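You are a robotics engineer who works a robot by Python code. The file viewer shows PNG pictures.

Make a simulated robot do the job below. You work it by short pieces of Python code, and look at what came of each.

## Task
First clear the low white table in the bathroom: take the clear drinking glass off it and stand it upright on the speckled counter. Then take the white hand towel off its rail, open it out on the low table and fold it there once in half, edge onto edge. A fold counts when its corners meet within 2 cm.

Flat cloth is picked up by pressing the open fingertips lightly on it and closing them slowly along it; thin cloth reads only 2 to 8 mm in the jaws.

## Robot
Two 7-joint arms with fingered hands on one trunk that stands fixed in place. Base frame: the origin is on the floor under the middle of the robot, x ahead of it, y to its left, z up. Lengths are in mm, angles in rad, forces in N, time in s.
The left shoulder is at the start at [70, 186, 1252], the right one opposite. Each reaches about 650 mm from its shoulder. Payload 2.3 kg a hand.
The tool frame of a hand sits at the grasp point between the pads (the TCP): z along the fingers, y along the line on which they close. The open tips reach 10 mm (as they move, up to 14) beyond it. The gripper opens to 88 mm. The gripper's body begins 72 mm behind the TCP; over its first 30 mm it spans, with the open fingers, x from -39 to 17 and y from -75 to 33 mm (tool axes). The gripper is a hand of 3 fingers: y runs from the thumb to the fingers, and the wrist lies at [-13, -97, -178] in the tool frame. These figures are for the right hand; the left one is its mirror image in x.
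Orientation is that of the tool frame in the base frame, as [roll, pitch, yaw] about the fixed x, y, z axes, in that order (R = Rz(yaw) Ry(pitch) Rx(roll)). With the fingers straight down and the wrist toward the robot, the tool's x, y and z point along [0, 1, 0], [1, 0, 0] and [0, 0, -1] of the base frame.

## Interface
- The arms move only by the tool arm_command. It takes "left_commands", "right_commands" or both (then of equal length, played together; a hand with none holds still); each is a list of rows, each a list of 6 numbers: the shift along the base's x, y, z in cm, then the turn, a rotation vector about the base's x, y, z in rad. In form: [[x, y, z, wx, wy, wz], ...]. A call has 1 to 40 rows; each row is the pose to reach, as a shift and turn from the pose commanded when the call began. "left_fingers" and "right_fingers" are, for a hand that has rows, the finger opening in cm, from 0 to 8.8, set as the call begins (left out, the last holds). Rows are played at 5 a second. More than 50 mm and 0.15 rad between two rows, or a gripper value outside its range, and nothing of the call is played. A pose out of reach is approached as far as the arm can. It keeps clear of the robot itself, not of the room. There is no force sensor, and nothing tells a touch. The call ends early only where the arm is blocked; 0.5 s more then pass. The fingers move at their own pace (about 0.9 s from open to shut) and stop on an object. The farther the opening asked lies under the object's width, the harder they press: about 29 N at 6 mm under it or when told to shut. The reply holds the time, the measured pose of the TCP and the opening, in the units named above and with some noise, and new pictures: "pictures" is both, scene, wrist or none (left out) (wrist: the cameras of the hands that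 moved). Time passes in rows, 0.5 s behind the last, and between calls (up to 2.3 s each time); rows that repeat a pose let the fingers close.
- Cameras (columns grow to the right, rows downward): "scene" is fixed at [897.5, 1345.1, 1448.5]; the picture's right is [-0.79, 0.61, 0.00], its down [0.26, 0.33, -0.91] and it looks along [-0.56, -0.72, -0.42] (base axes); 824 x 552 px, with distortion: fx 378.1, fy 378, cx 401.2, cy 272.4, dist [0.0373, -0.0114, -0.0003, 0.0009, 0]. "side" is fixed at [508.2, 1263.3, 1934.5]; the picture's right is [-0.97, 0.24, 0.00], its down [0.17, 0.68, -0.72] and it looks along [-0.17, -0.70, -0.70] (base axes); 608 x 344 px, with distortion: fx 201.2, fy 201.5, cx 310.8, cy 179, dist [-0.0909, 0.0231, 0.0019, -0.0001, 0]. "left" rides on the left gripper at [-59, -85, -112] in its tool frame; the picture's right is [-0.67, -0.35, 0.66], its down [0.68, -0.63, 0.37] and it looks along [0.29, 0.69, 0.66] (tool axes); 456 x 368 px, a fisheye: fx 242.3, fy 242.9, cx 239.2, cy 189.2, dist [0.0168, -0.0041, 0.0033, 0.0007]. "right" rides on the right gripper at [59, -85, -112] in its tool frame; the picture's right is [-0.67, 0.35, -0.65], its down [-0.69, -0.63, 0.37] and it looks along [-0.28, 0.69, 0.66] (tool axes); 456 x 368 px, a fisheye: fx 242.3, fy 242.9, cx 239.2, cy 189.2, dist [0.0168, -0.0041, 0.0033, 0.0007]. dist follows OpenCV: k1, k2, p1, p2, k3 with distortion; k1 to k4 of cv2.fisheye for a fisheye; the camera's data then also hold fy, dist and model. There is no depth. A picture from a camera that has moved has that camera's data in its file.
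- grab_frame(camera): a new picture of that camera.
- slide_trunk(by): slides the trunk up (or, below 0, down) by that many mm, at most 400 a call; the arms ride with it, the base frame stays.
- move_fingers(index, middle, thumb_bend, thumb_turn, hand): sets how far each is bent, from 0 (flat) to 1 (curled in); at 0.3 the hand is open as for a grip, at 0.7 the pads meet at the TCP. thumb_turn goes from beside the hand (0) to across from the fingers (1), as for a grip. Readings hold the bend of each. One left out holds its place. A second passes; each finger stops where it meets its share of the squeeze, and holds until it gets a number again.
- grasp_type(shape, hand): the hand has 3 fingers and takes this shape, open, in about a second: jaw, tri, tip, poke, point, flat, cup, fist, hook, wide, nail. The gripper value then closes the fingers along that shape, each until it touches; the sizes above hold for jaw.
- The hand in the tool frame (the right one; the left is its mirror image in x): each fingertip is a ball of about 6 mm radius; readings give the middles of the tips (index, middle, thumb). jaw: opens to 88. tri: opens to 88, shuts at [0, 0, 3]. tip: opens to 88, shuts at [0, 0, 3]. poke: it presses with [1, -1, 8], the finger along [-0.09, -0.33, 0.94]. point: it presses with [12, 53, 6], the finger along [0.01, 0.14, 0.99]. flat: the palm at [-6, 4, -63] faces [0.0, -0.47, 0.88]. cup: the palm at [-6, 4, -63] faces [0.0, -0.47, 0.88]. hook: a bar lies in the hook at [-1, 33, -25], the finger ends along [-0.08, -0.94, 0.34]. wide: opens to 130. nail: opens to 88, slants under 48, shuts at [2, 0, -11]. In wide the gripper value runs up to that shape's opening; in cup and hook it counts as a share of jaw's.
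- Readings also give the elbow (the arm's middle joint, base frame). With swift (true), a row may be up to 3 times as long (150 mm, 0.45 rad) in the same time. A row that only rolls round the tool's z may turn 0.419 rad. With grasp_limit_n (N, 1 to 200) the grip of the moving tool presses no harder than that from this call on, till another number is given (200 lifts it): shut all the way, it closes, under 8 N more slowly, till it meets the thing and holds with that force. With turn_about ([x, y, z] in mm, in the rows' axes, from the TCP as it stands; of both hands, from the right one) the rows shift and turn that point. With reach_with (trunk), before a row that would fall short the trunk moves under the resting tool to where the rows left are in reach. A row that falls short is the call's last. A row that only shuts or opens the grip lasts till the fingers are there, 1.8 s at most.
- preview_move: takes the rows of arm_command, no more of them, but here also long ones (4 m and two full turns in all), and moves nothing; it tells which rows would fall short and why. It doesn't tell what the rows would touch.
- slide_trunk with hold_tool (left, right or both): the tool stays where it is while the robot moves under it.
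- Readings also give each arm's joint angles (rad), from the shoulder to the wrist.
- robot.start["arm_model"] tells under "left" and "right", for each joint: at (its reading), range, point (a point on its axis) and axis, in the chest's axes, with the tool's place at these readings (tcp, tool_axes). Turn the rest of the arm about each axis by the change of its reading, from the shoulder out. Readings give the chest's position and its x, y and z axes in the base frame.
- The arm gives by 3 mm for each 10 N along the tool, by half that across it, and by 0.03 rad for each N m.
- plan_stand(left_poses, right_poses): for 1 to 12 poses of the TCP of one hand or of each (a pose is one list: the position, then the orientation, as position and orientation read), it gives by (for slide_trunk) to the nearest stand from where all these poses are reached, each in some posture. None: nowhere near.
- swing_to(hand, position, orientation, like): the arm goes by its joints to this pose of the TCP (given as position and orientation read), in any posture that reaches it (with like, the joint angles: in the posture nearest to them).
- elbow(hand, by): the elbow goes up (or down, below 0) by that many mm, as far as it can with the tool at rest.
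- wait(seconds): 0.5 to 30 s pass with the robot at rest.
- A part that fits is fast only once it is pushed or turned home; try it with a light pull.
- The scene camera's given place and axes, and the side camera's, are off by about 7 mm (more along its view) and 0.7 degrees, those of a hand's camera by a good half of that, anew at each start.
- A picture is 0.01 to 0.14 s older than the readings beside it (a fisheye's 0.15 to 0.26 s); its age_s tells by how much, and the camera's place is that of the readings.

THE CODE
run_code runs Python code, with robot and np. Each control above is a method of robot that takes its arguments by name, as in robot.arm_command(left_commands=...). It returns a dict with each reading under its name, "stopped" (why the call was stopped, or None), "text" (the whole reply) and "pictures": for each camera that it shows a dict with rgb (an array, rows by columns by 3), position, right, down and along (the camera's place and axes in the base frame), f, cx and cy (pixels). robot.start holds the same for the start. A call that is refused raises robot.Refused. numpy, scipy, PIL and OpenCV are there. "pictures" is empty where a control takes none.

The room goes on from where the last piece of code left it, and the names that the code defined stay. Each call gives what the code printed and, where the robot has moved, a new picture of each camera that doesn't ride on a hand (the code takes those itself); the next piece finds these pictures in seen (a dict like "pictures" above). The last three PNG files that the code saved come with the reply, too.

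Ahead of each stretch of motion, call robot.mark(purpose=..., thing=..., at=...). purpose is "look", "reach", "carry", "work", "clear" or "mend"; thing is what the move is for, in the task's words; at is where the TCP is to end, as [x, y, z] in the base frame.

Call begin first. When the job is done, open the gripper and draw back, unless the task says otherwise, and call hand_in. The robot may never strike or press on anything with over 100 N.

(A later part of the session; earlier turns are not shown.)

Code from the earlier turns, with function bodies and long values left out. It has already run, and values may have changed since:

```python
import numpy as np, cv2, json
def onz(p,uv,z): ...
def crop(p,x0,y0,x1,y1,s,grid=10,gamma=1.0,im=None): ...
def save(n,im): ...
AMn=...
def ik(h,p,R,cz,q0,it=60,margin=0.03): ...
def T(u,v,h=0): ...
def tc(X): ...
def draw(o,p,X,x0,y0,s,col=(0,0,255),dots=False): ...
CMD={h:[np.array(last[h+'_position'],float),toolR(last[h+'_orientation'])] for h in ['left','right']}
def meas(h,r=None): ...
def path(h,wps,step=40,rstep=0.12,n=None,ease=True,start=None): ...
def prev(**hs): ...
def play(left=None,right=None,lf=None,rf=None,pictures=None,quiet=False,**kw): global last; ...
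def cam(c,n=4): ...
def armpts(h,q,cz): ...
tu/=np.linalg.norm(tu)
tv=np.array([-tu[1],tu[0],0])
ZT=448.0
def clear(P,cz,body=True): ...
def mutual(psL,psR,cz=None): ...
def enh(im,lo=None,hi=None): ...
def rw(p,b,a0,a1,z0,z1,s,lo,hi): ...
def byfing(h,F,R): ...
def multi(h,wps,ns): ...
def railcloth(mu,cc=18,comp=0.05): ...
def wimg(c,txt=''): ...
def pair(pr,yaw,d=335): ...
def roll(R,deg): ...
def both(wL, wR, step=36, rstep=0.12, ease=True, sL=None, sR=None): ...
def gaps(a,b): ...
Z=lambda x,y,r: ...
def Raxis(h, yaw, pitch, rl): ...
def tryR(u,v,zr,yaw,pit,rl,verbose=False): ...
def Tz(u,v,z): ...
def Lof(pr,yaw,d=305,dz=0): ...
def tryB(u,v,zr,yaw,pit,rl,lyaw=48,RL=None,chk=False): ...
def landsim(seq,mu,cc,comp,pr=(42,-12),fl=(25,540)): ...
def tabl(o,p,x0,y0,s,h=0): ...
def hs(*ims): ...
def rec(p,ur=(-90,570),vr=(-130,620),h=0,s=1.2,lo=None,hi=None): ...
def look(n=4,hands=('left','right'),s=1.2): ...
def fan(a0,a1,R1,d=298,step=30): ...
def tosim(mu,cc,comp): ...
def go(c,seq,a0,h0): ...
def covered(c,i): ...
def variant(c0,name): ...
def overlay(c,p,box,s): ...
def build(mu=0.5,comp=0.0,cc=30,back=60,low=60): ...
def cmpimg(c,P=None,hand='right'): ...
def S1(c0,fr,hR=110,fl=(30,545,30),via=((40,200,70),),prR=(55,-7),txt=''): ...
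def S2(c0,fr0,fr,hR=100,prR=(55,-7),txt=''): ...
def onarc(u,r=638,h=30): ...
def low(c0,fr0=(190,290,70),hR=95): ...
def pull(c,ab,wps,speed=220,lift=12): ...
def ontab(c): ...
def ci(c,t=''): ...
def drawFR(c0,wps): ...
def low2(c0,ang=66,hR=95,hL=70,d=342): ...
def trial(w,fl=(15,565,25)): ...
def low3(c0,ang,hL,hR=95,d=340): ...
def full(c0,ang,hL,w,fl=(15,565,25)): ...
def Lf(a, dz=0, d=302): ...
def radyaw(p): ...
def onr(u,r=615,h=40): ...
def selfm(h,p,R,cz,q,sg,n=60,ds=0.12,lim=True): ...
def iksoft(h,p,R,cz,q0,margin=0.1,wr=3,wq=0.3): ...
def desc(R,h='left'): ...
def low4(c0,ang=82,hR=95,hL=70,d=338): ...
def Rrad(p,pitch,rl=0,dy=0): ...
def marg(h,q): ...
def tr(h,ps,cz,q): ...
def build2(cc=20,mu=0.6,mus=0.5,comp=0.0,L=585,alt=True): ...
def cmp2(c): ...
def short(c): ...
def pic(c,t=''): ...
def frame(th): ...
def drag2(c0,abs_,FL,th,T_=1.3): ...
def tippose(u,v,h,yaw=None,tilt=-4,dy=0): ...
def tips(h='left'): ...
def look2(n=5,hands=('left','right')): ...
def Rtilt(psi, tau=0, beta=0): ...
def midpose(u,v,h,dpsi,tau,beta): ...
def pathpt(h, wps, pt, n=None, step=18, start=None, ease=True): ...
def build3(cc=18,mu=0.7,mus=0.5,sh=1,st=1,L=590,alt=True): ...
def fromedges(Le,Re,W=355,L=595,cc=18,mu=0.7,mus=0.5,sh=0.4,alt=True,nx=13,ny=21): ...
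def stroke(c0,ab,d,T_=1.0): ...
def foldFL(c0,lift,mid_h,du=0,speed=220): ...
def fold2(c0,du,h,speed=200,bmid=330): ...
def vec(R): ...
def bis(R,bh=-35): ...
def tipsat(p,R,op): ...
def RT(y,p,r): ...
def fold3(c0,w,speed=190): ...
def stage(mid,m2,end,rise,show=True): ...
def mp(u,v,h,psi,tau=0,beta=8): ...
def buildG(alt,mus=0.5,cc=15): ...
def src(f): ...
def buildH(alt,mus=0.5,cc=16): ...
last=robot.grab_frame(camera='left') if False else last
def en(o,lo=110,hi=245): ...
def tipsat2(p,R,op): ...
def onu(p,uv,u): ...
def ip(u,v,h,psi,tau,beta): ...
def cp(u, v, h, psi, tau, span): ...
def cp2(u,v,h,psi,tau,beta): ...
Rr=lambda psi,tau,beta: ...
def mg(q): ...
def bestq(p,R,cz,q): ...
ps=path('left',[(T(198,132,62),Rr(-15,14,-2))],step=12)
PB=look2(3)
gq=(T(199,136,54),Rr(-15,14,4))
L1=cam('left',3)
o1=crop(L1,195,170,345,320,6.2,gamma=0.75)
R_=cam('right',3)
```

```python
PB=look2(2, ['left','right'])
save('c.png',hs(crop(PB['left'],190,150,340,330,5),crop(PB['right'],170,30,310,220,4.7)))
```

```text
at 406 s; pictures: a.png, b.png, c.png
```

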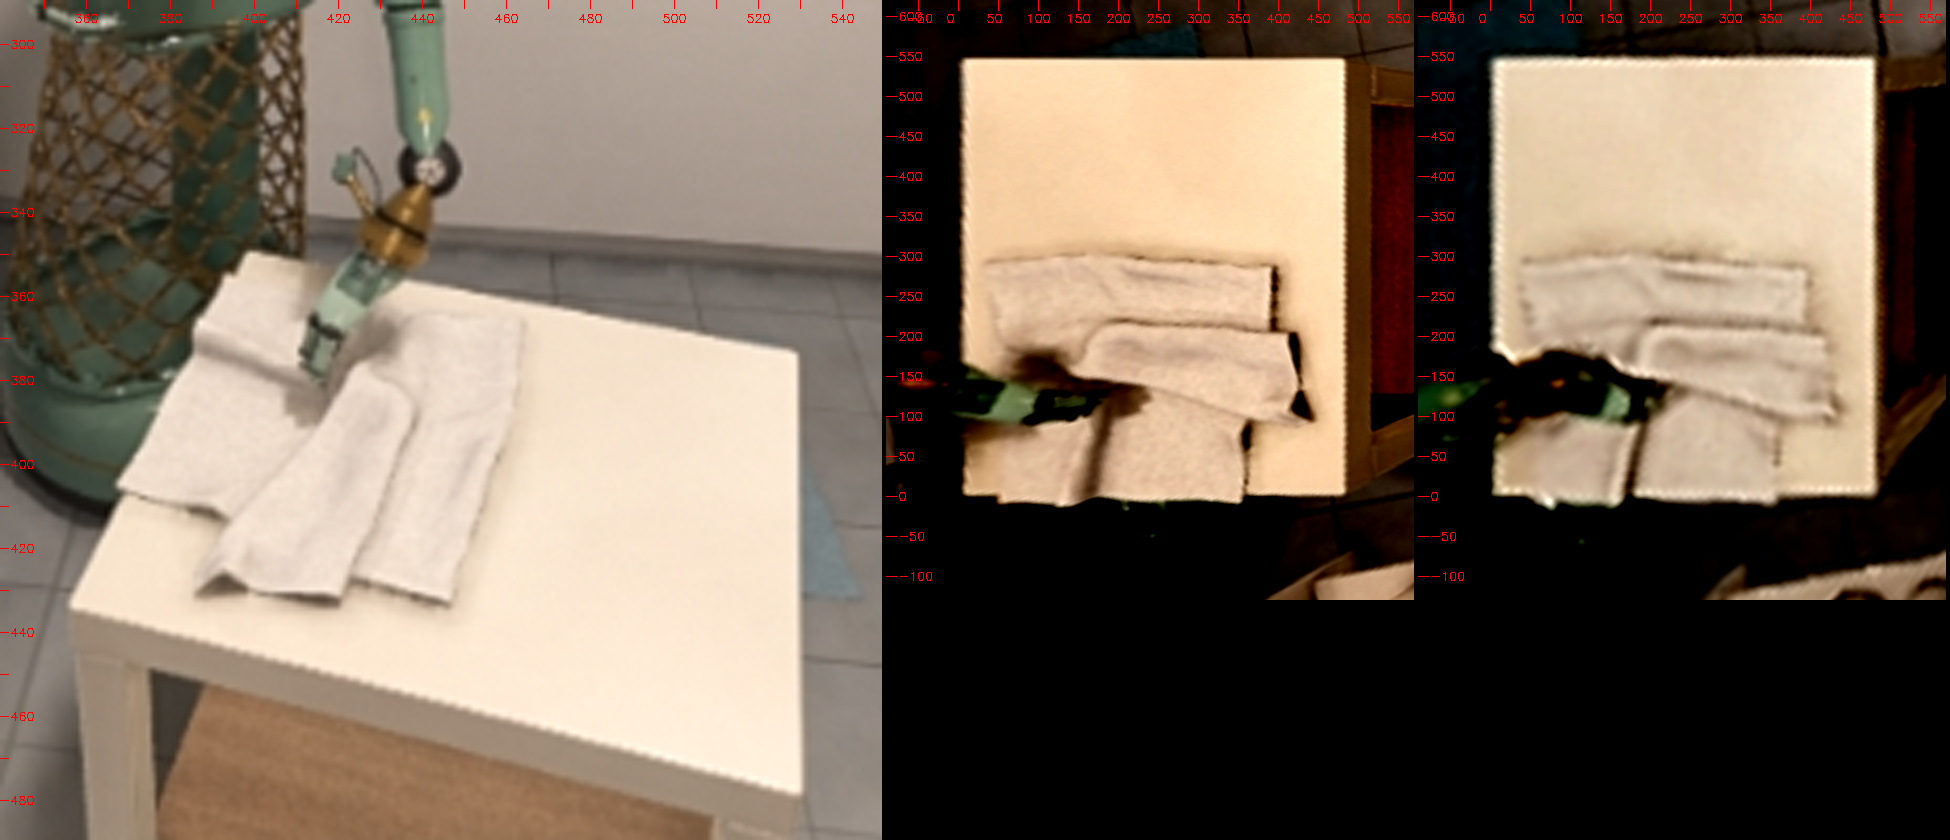

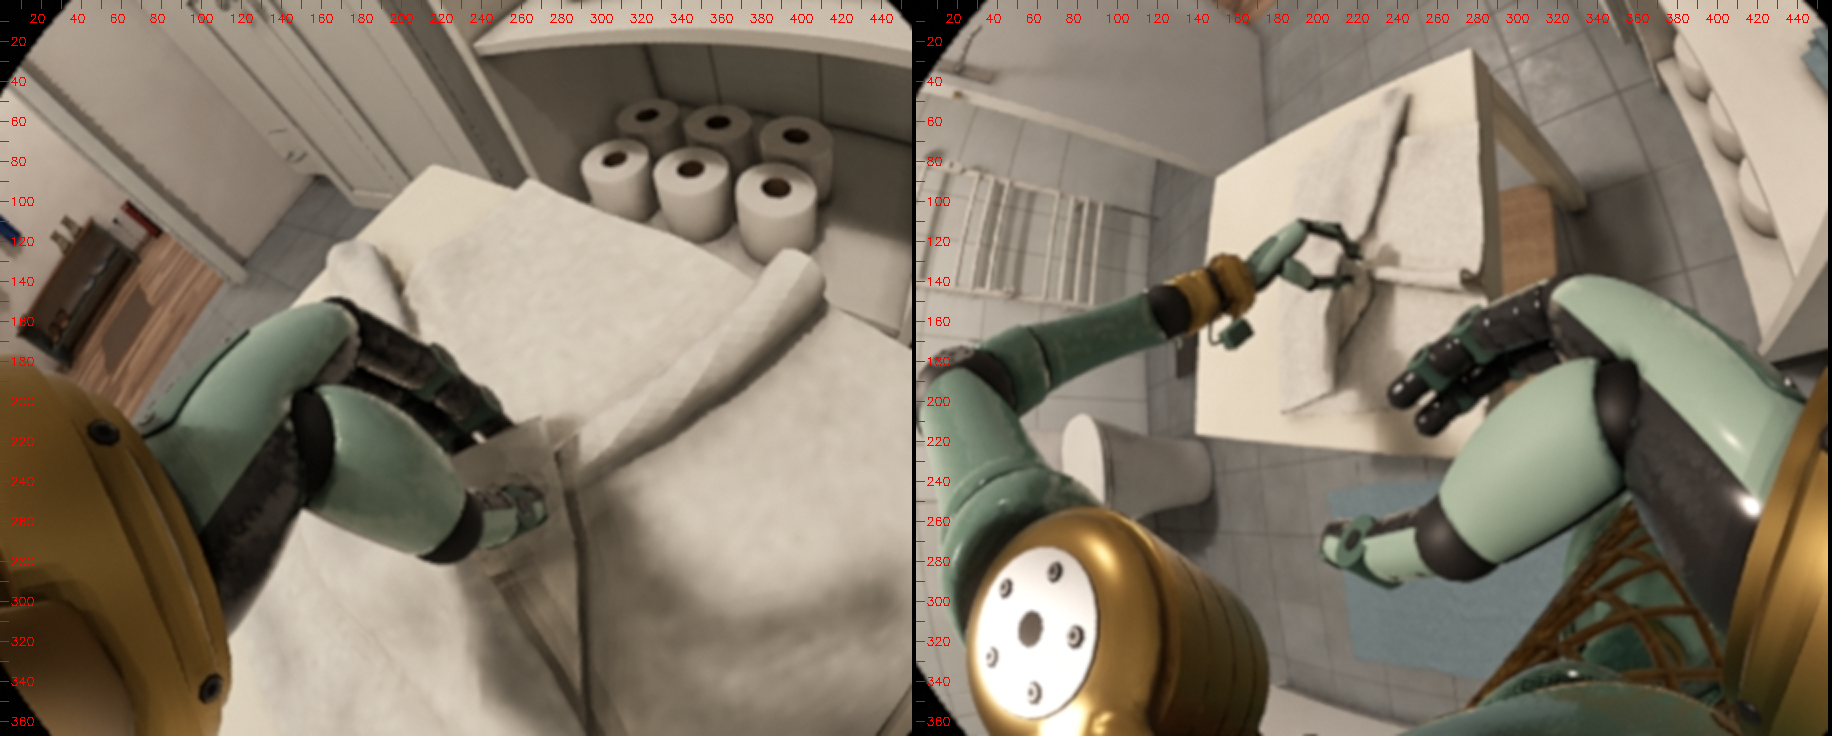

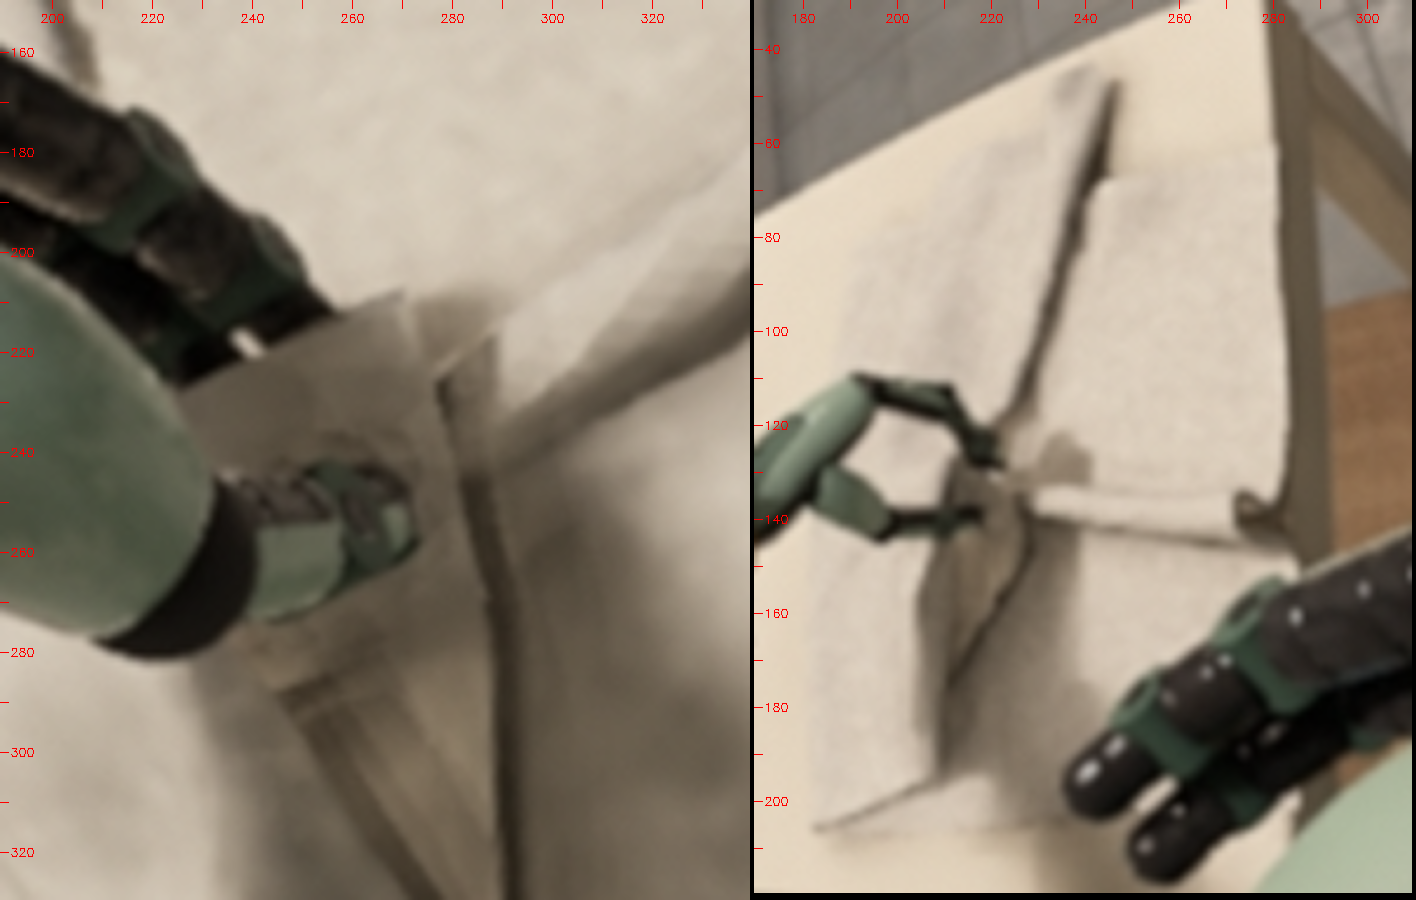

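```python
robot.mark(purpose='work',thing='white hand towel, far left corner',at=T(195,135,85).round().tolist())
p0,R0=CMD['left']
ps=[(p0,R0)]*3+path('left',[(T(195,135,85),Rr(-11,12,1))],step=12,rstep=0.06)
r=play(left=ps,lf=0)
PB=look2(2, ['left','right'])
save('c.png',hs(crop(PB['left'],190,150,340,330,5),crop(PB['right'],170,30,310,220,4.7)))
```

```text
left p [148.  487.5 530.2] err [ 3.9 -2.5 -2.8] rot err 0.004 w 0.0 q [0.761, 2.133, 1.134, 1.686, -2.463, 0.469, 1.189] elbow [-8.7, 392.6, 883.3]
t 408.0 chest [1.4, 2.9, 815.4] stopped None
at 412 s; pictures: scene, side, a.png, b.png, c.png
```

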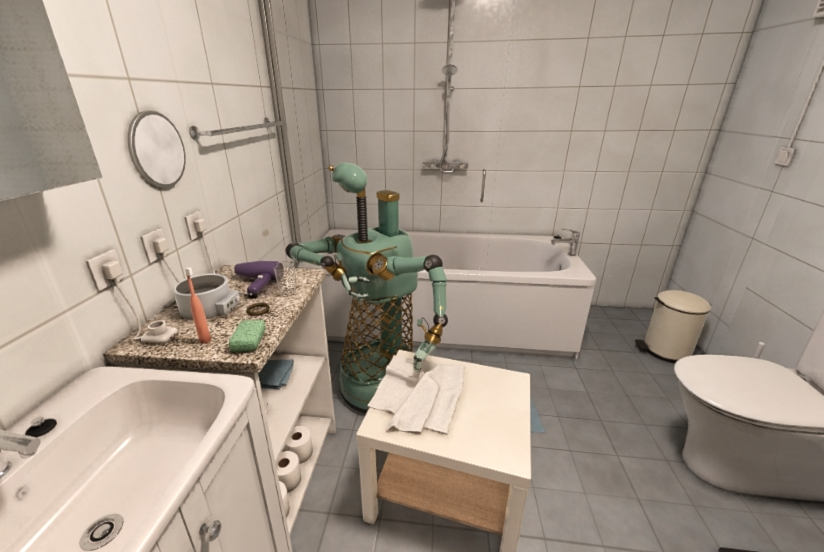

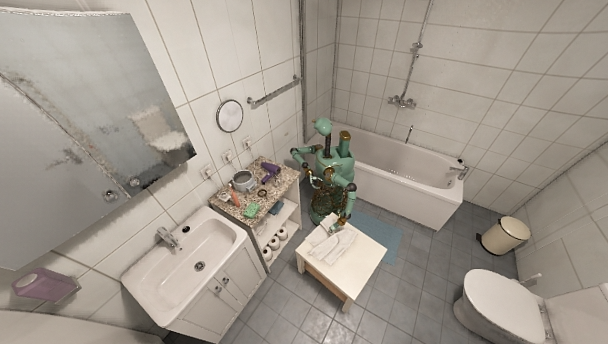

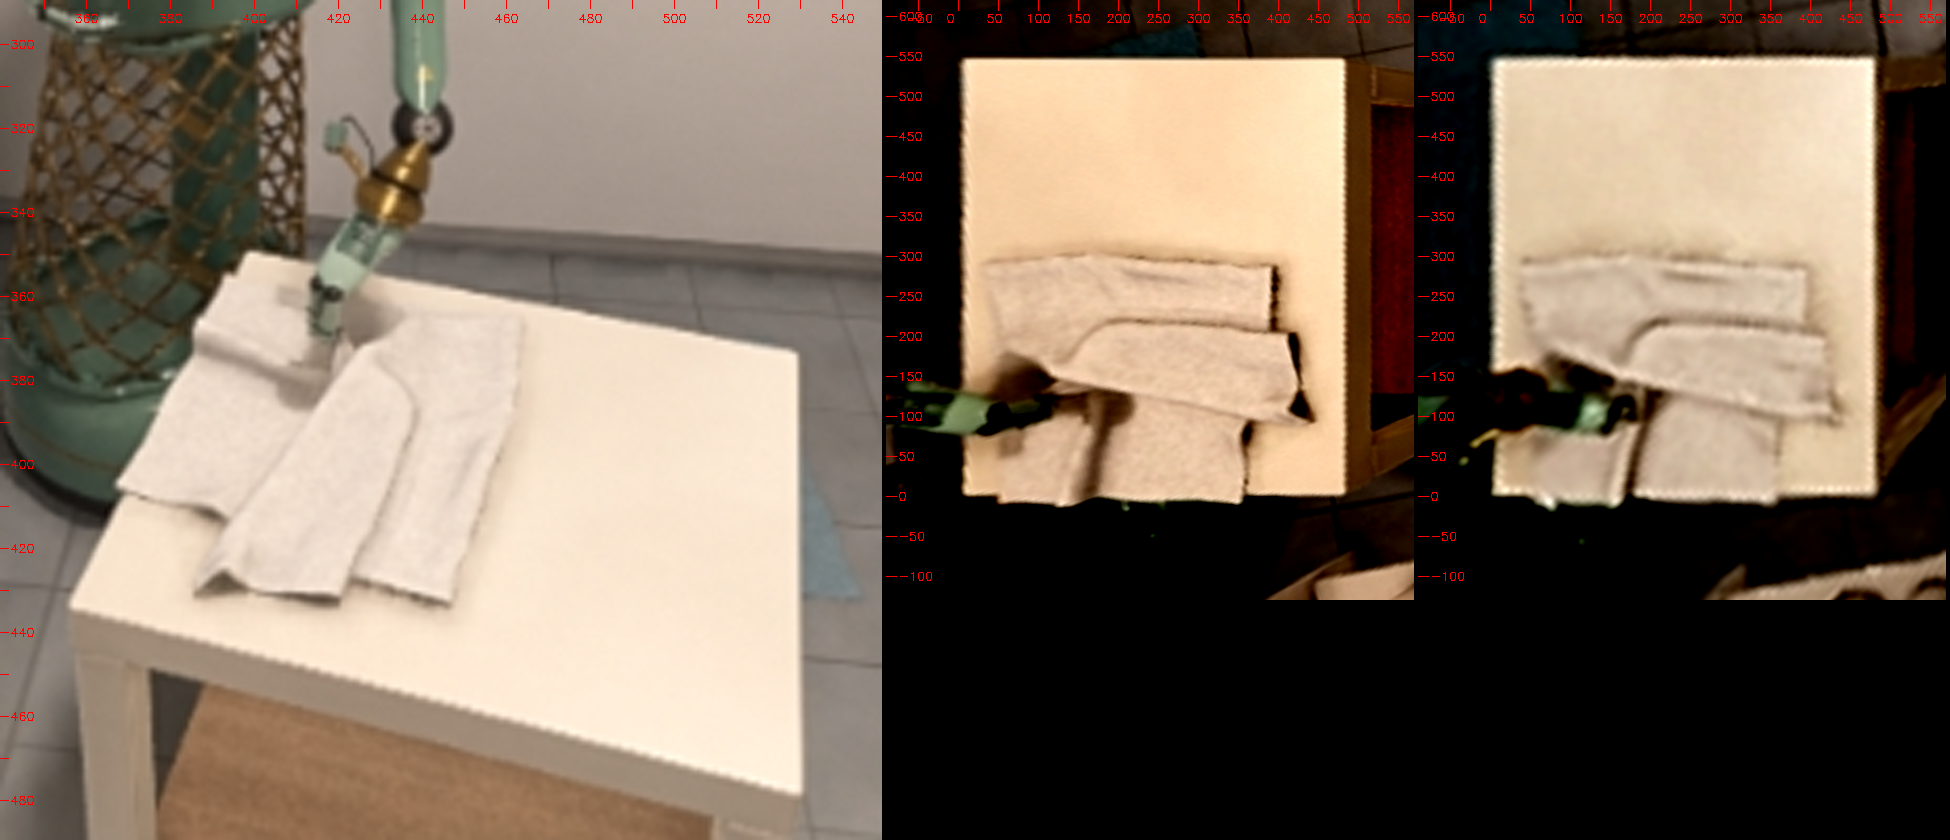

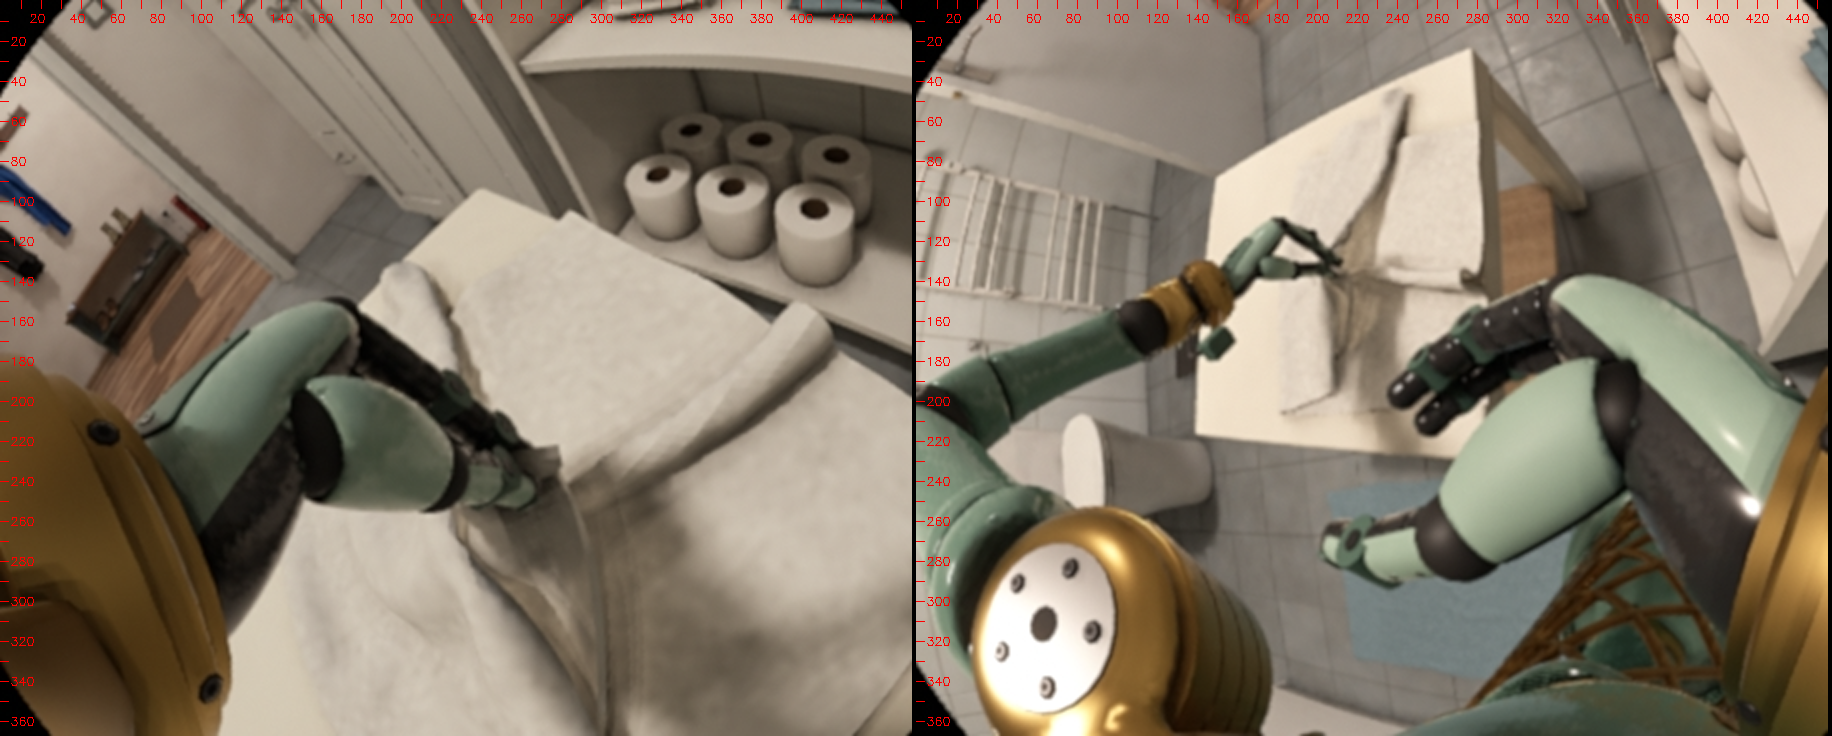

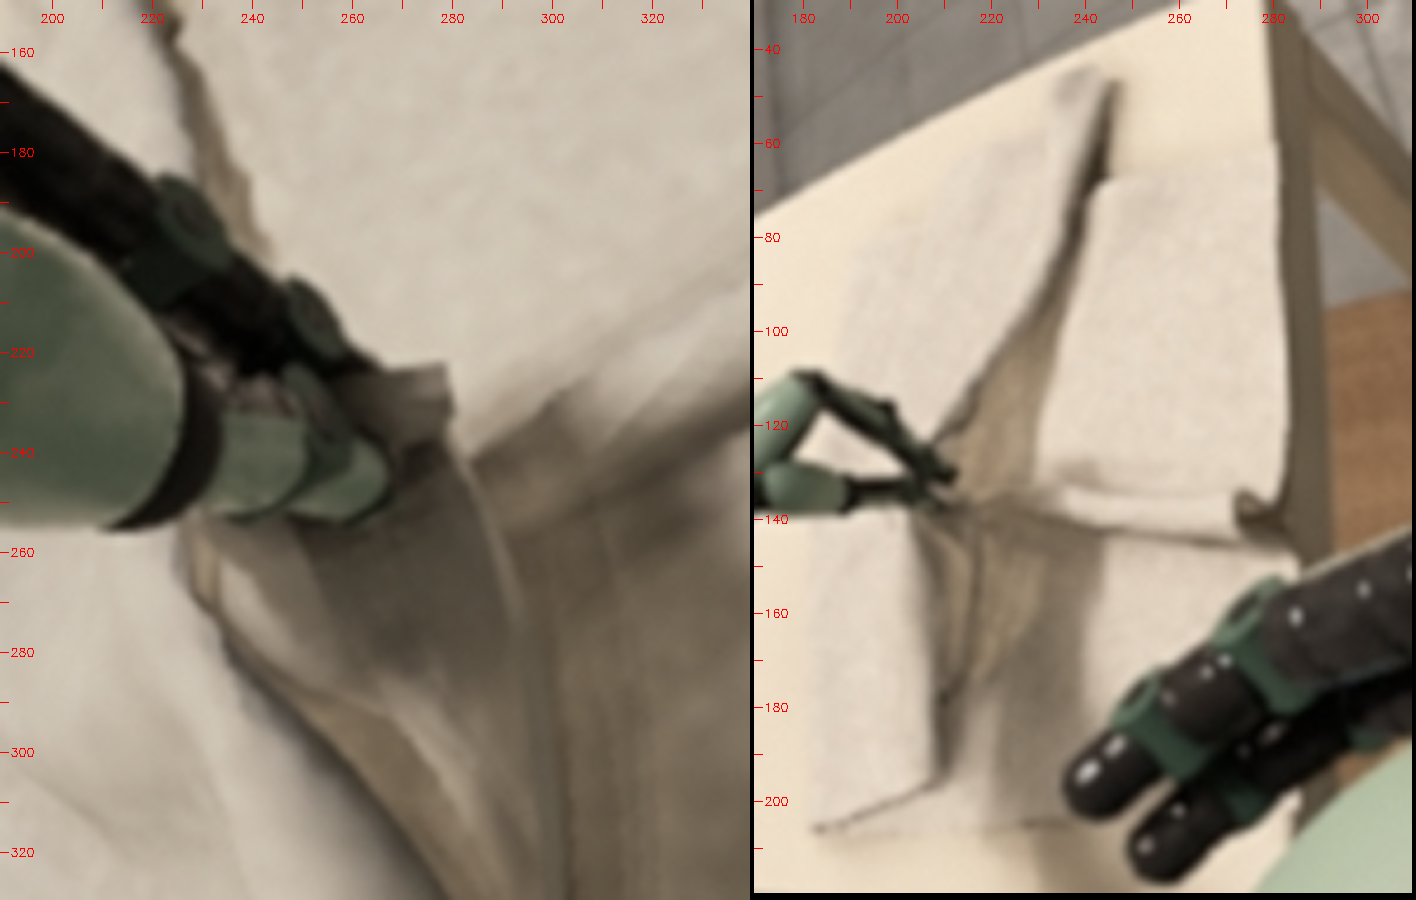

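```python
PB=look2(3, ['left','right'])
save('c.png',hs(crop(PB['left'],190,150,340,330,5),crop(PB['right'],170,30,310,220,4.7)))
print([tc(x).round(1) for x in tips()], last['left_fingertips'])
```

```text
[array([198.4, 123.2,  79.8]), array([199.8, 139.3,  75.4]), array([191.6, 131.7,  77.4])] [[-6.5, 3.1, 3.8], [10.2, 1.4, 4.7], [1.0, -5.2, 4.8]]
at 422 s; pictures: a.png, b.png, c.png
```

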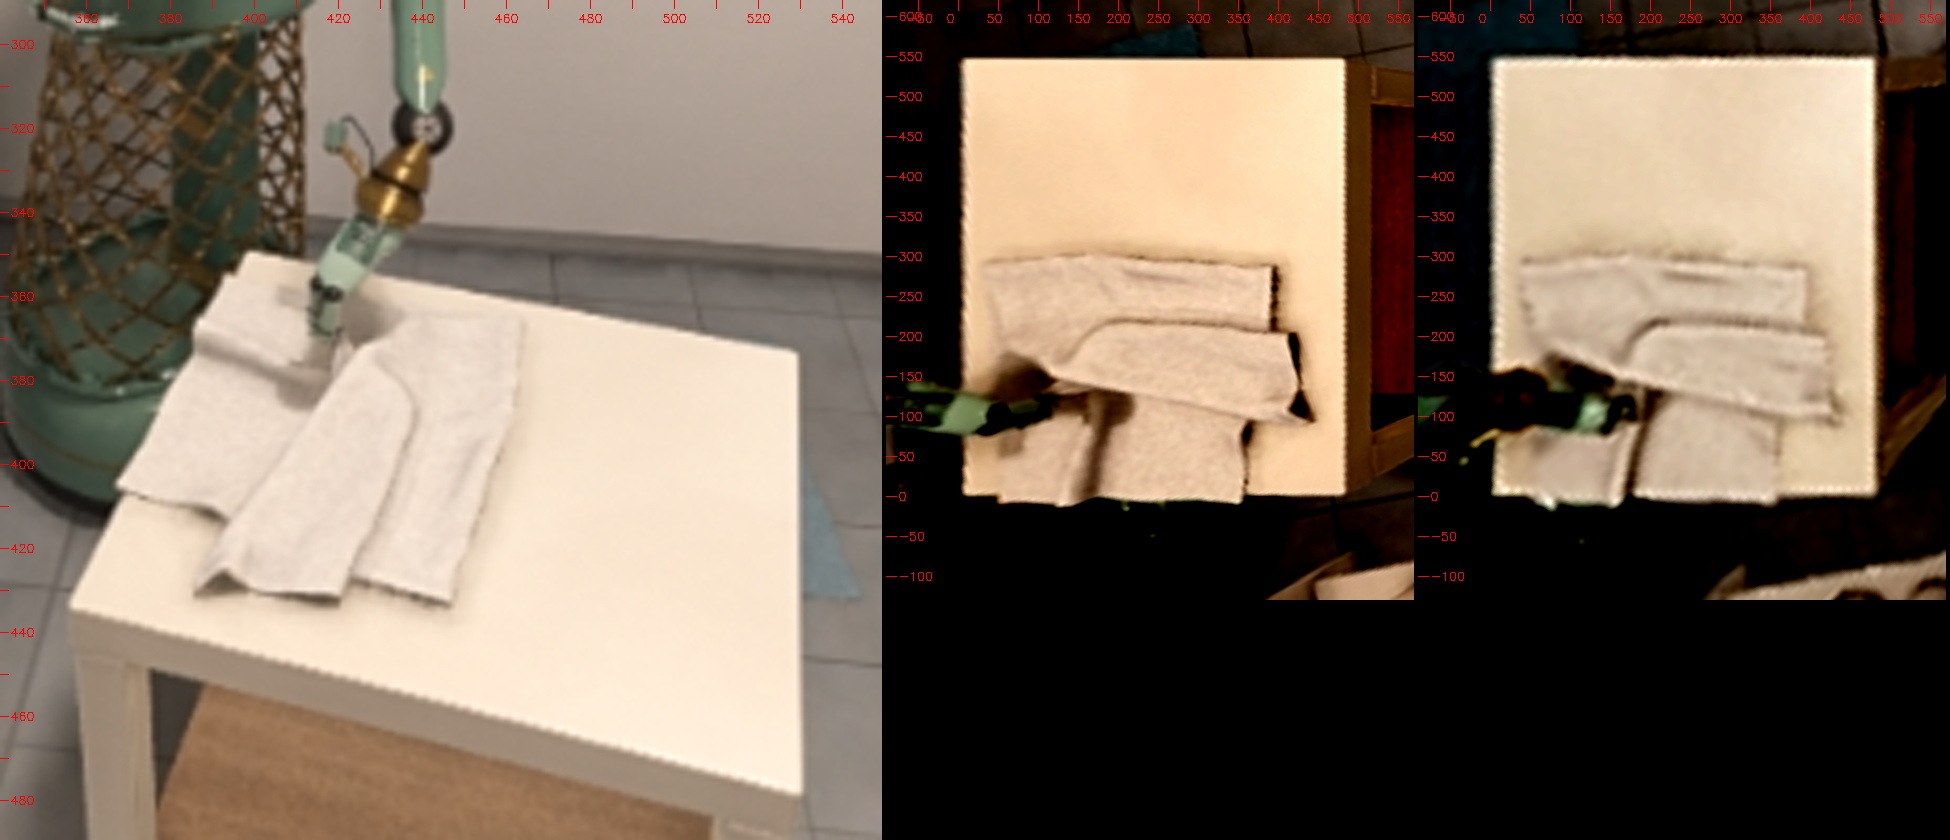

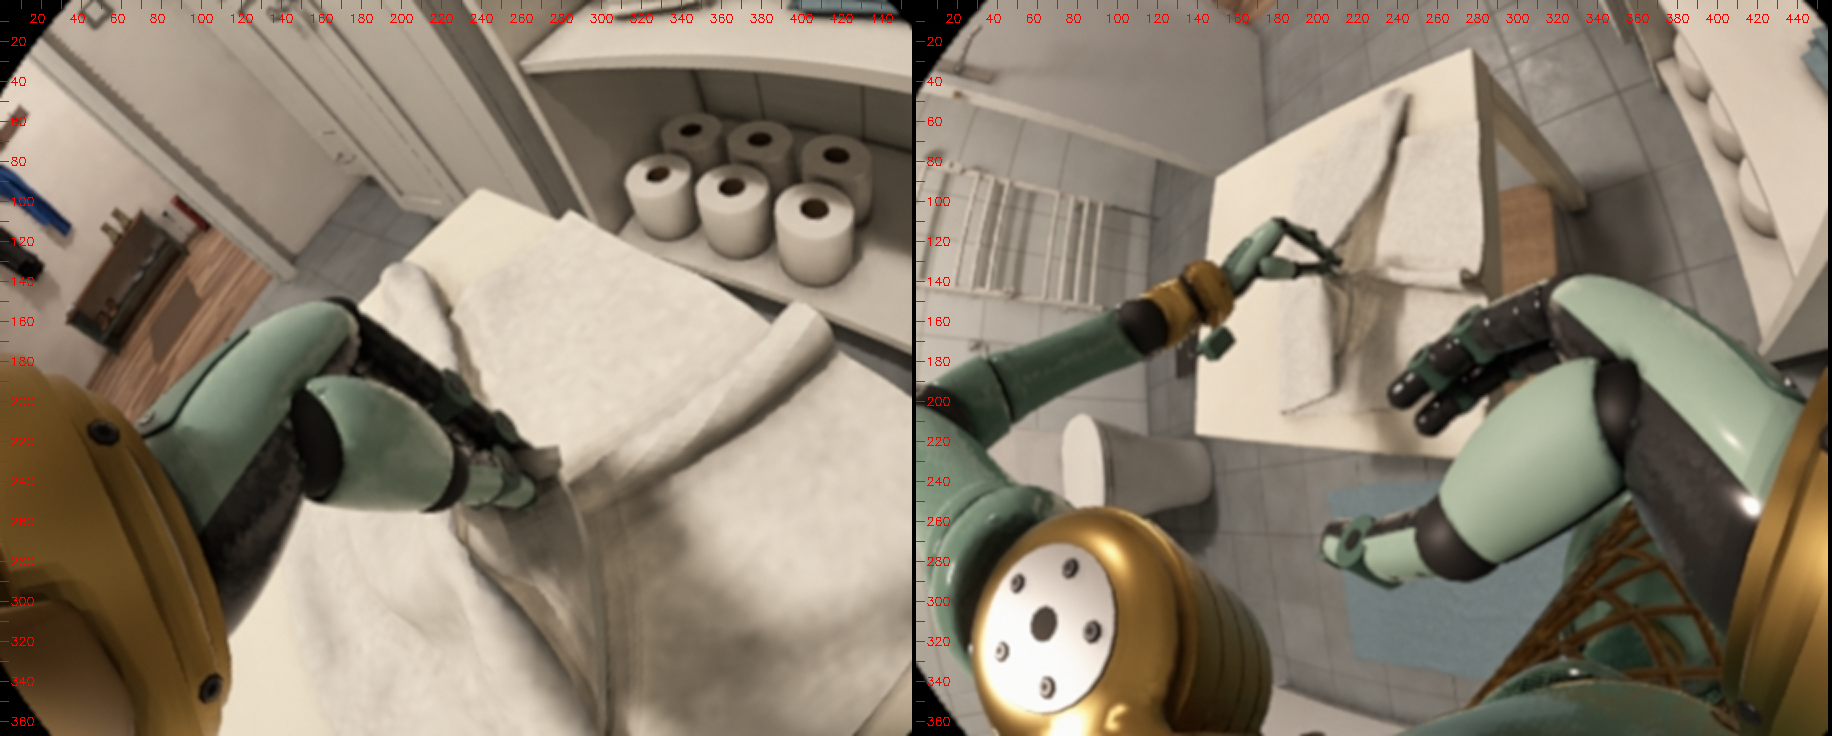

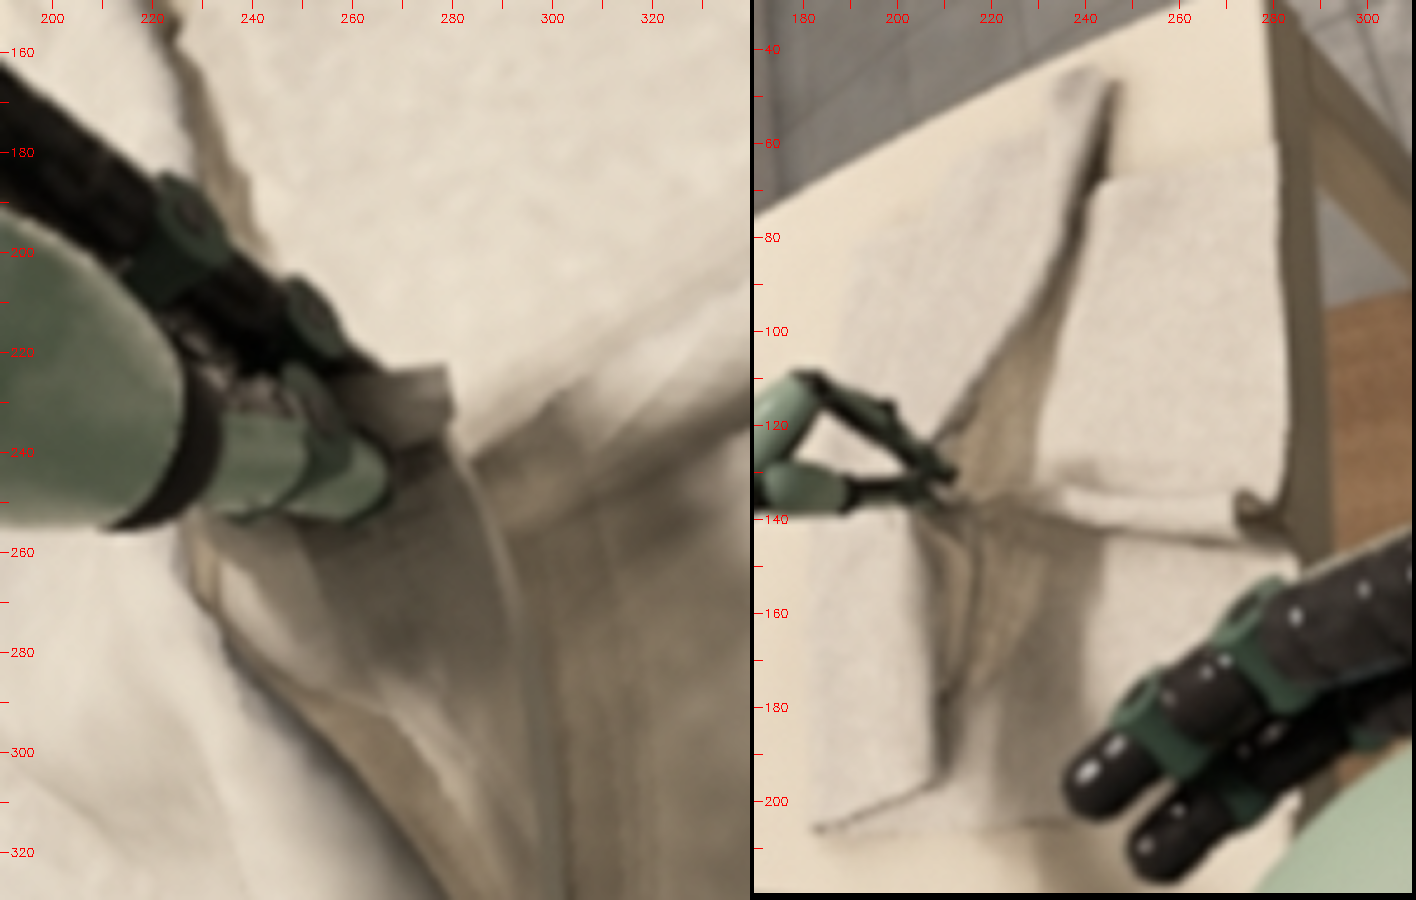

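```python
print(AMn['left']['rng'].round(2).tolist())
for psi,tau,beta in [(-41,25,0),(-55,25,0),(-55,25,15),(-70,25,10),(-70,30,20),(-85,30,10),(-60,15,20),(-50,35,20),(-60,35,-10)]:
    R=Rr(psi,tau,beta)
    Rt=np.array([tu,tv,[0,0,1]])@R
    wps=[(T(140,95,150),Rr(-11+(psi+11)*.35,12+(tau-12)*.5,beta*.2)),(T(95,45,110),Rr(-11+(psi+11)*.75,tau,beta*.7)),(T(70,14,35),R)]
    ps=path('left',wps,step=18,rstep=0.08)
    q=np.array(last['left_joint angles']);em=0;am=0;mn=1e9
    for p,RR in ps:
        q,e,a=ik('left',p,RR,816,q);em=max(em,e);am=max(am,a)
        X,r_,_,_=armpts('left',q,816); mn=min(mn,(clear(X,816)-r_).min())
    print((psi,tau,beta),'z',Rt[:,2].round(2),'x',Rt[:,0].round(2),q.round(2).tolist(),round(em,1),round(am,3),'clear',round(mn),min(mutual(ps,[tuple(CMD['right'])]*len(ps))))
```

```text
[[-1.15, 2.97], [-0.4, 2.57], [-2.57, 2.57], [0.03, 2.51], [-2.86, 2.86], [-2.01, 2.01], [-3.0, 3.0]]
(-41, 25, 0) z [-0.3 -0.3 -0.9] x [ 0.6  0.7 -0.4] [0.97, 2.0, 0.72, 1.9, -2.63, 0.6, 0.81] 0.0 0.0 clear 25 176
(-55, 25, 0) z [-0.3 -0.2 -0.9] x [ 0.7  0.5 -0.4] [0.73, 1.89, 0.96, 1.83, -2.76, 0.69, 0.84] 0.1 0.001 clear 25 169
(-55, 25, 15) z [-0.5 -0.1 -0.9] x [ 0.7  0.6 -0.4] [0.17, 1.9, 1.54, 1.97, -2.83, 0.43, 1.12] 0.1 0.001 clear 23 157
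(-70, 25, 10) z [-0.5  0.  -0.9] x [ 0.8  0.4 -0.4] [-0.19, 1.89, 1.85, 1.89, -2.83, 0.58, 0.93] 0.0 0.0 clear 25 163
(-70, 30, 20) z [-0.6  0.1 -0.8] x [ 0.8  0.5 -0.5] [-0.65, 1.97, 2.27, 1.89, -2.83, 0.54, 1.16] 0.0 0.0 clear 24 155
(-85, 30, 10) z [-0.5  0.1 -0.8] x [ 0.9  0.2 -0.5] [-0.84, 1.98, 2.42, 1.79, -2.83, 0.73, 0.9] 0.0 0.0 clear 25 159
(-60, 15, 20) z [-0.4  0.2 -0.9] x [ 0.8  0.6 -0.2] [0.05, 1.96, 1.7, 2.16, -2.83, 0.12, 1.02] 0.1 0.001 clear 21 137
(-50, 35, 20) z [-0.6 -0.1 -0.8] x [ 0.5  0.7 -0.5] [-0.12, 1.85, 1.77, 1.82, -2.83, 0.6, 1.38] 0.0 0.0 clear 17 157
(-60, 35, -10) z [-0.4 -0.4 -0.8] x [ 0.8  0.3 -0.6] [0.75, 1.65, 0.8, 1.47, -2.68, 1.15, 0.8] 0.1 0.001 clear 16 175
at 422 s; pictures: none, as the robot has not moved
```

```python
wps=[(T(150,105,148),Rr(-24,18,0)),(T(100,50,115),Rr(-40,24,0)),(T(80,26,58),Rr(-49,24,0))]
ps=path('left',wps,step=17,rstep=0.06)
r=prev(left=ps); print(len(ps))
robot.mark(purpose='work',thing='white hand towel, far left corner onto the near left corner',at=T(80,26,58).round().tolist())
r=play(left=ps)
PB=look2(3, ['left','right'])
```

```text
every row is in reach
left fingertips at the last pose, as now bent (base frame): [[115.0, 325.0, 502.0], [117.0, 340.0, 496.0], [109.0, 332.0, 500.0]]
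16
left p [114.9 332.4 502.8] err [ 3.3 -2.5 -3.2] rot err 0.009 w 0.0 q [0.438, 1.943, 1.152, 1.883, -2.515, 0.75, 0.705] elbow [35.6, 406.0, 870.9]
t 428.9 chest [1.8, 3.2, 816.5] stopped None
at 437 s; pictures: scene, side, a.png, b.png
```

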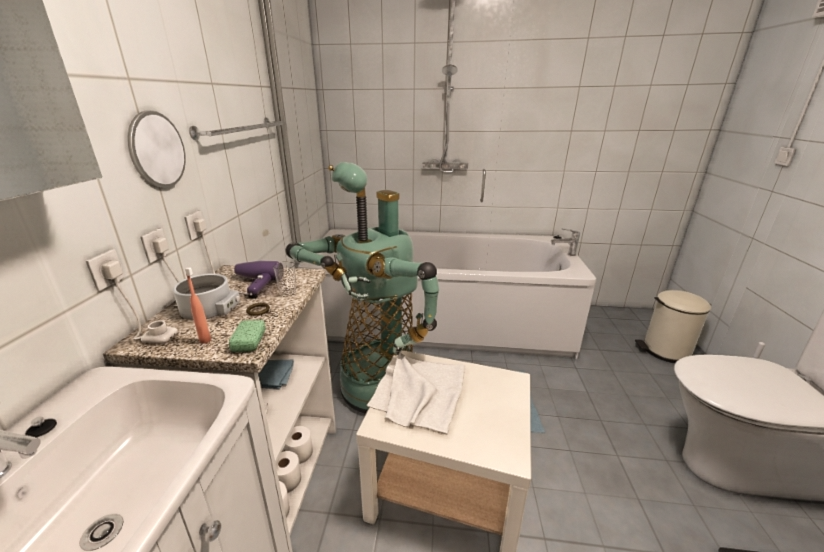

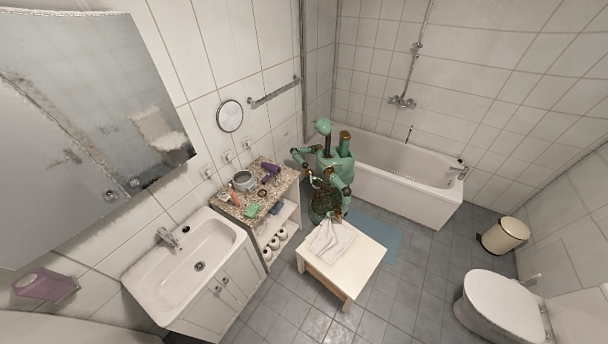

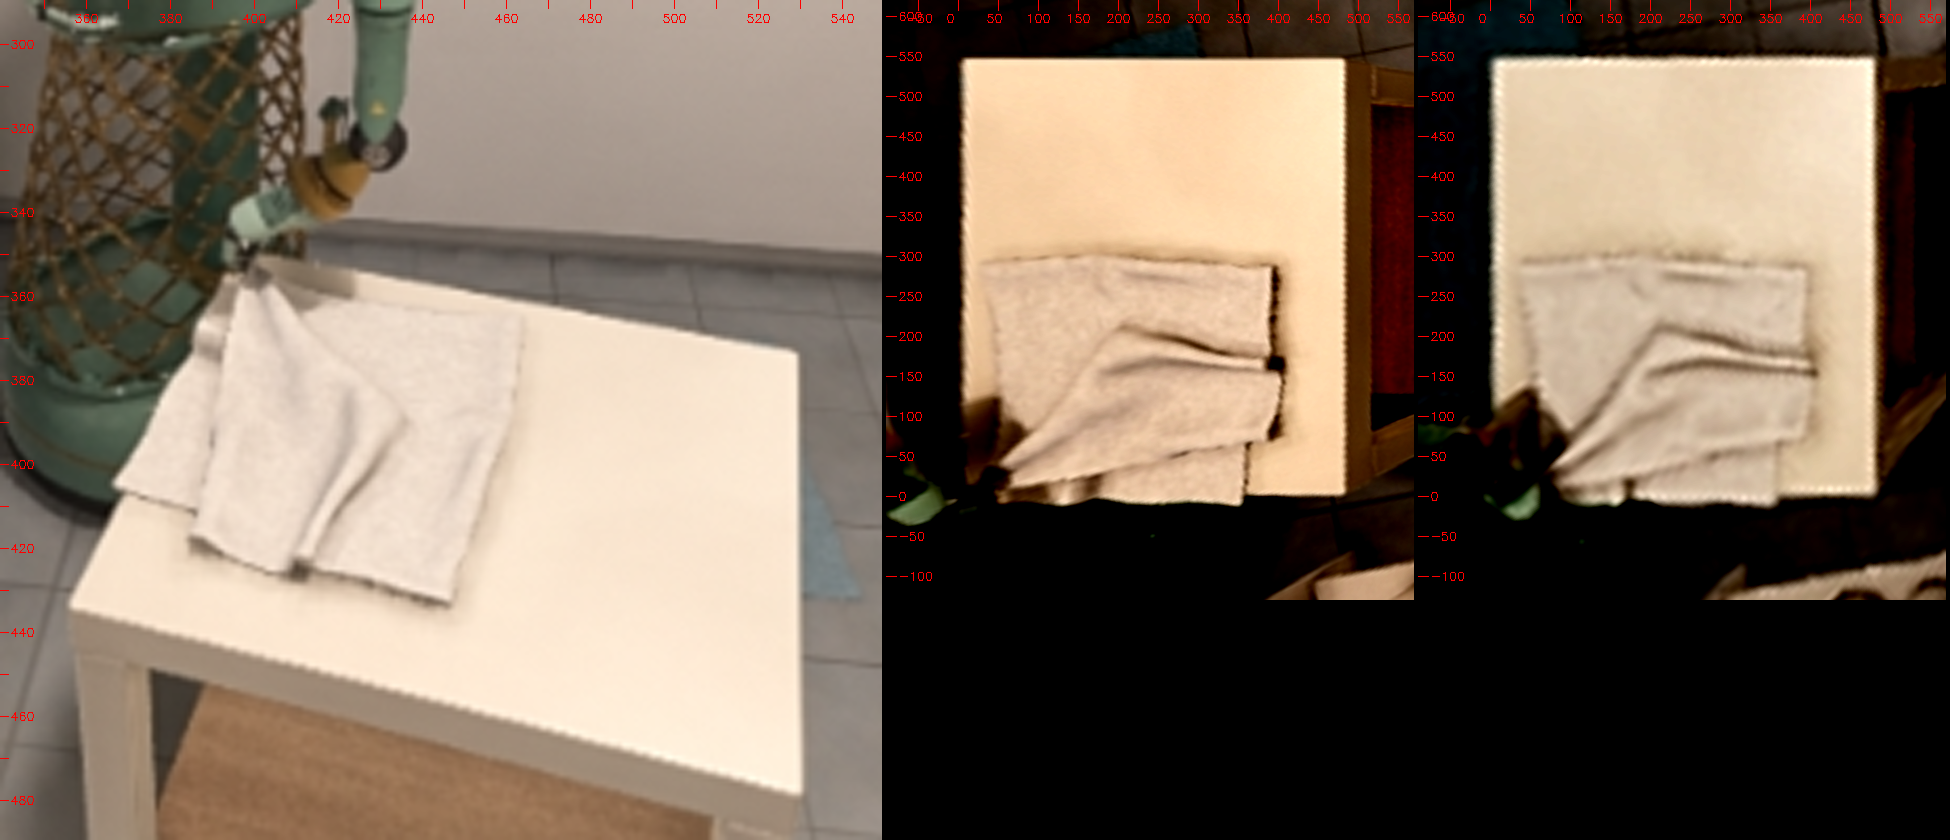

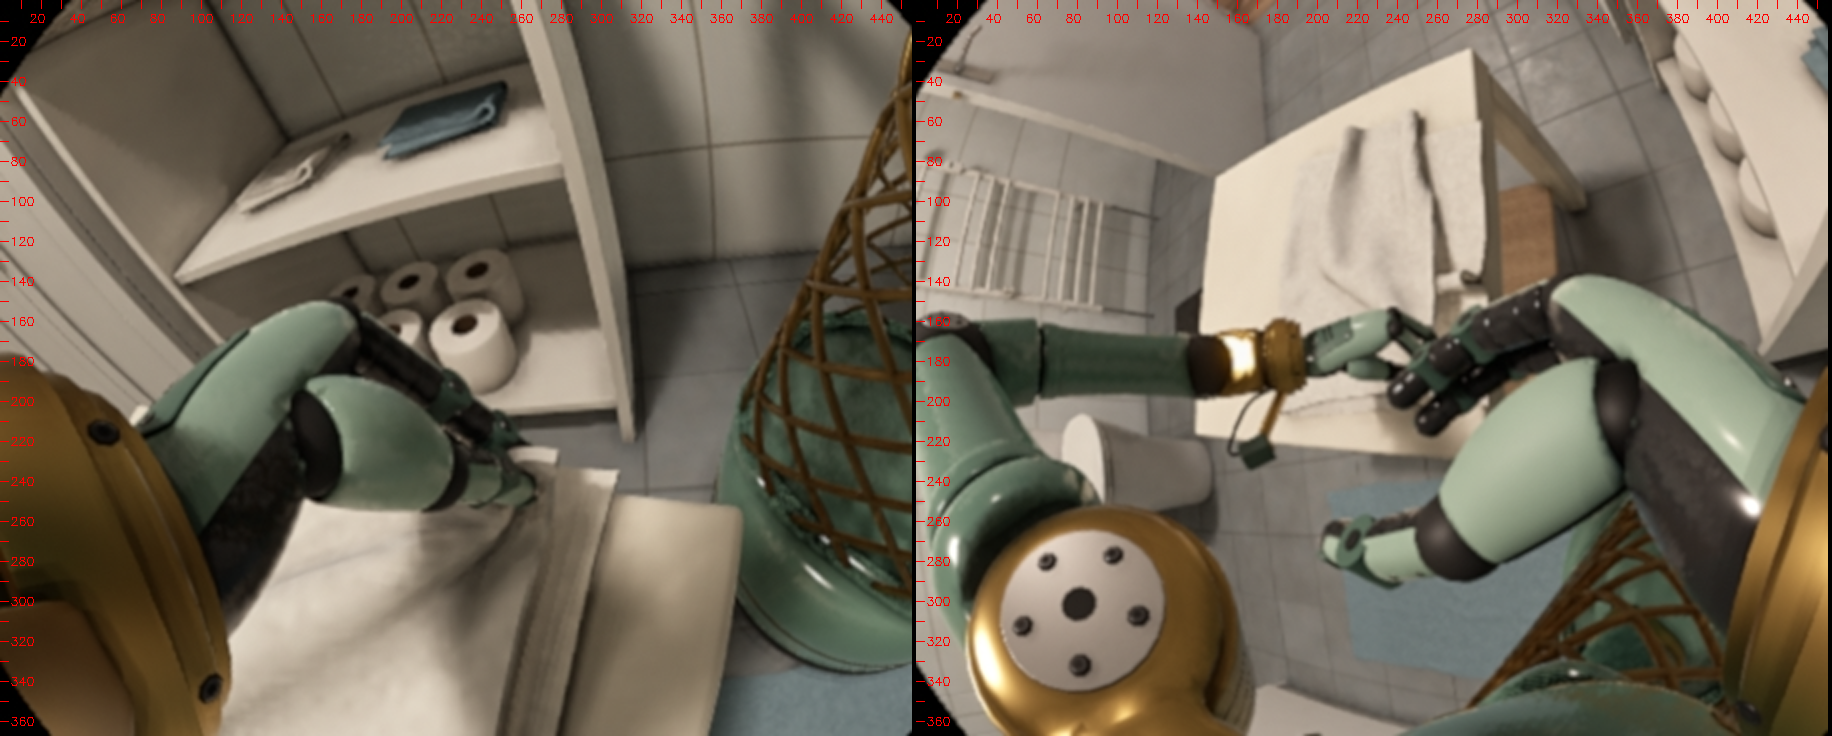

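```python
save('c.png',hs(crop(PB['left'],220,200,380,368,5),crop(PB['scene'],375,340,425,385,14)))
for nm,uv in [('NL',(308.5,235.5)),('B',(371,255))]:
    print(nm,tc(onz(PB['left'],uv,ZT+(4 if nm=='NL' else 0))).round(1))
p,R=meas('left'); print(tc(p).round(1),[tc(x).round(1) for x in tips()])
# tip ray
for h in (50,55,60,65): print(h,tc(onz(PB['left'],(278,223.5),ZT+h)).round(1))
```

```text
NL [ 57.5 -11.3   4. ]
B [ 4.2 -1.4  0. ]
[81.3 22.1 54.8] [array([77.6, 14.8, 54. ]), array([86.9, 26.9, 47.6]), array([77.3, 23.4, 51. ])]
50 [70.8  5.1 50. ]
55 [69.1  7.7 55. ]
60 [67.4 10.4 60. ]
65 [65.7 13.1 65. ]
at 437 s; pictures: c.png
```

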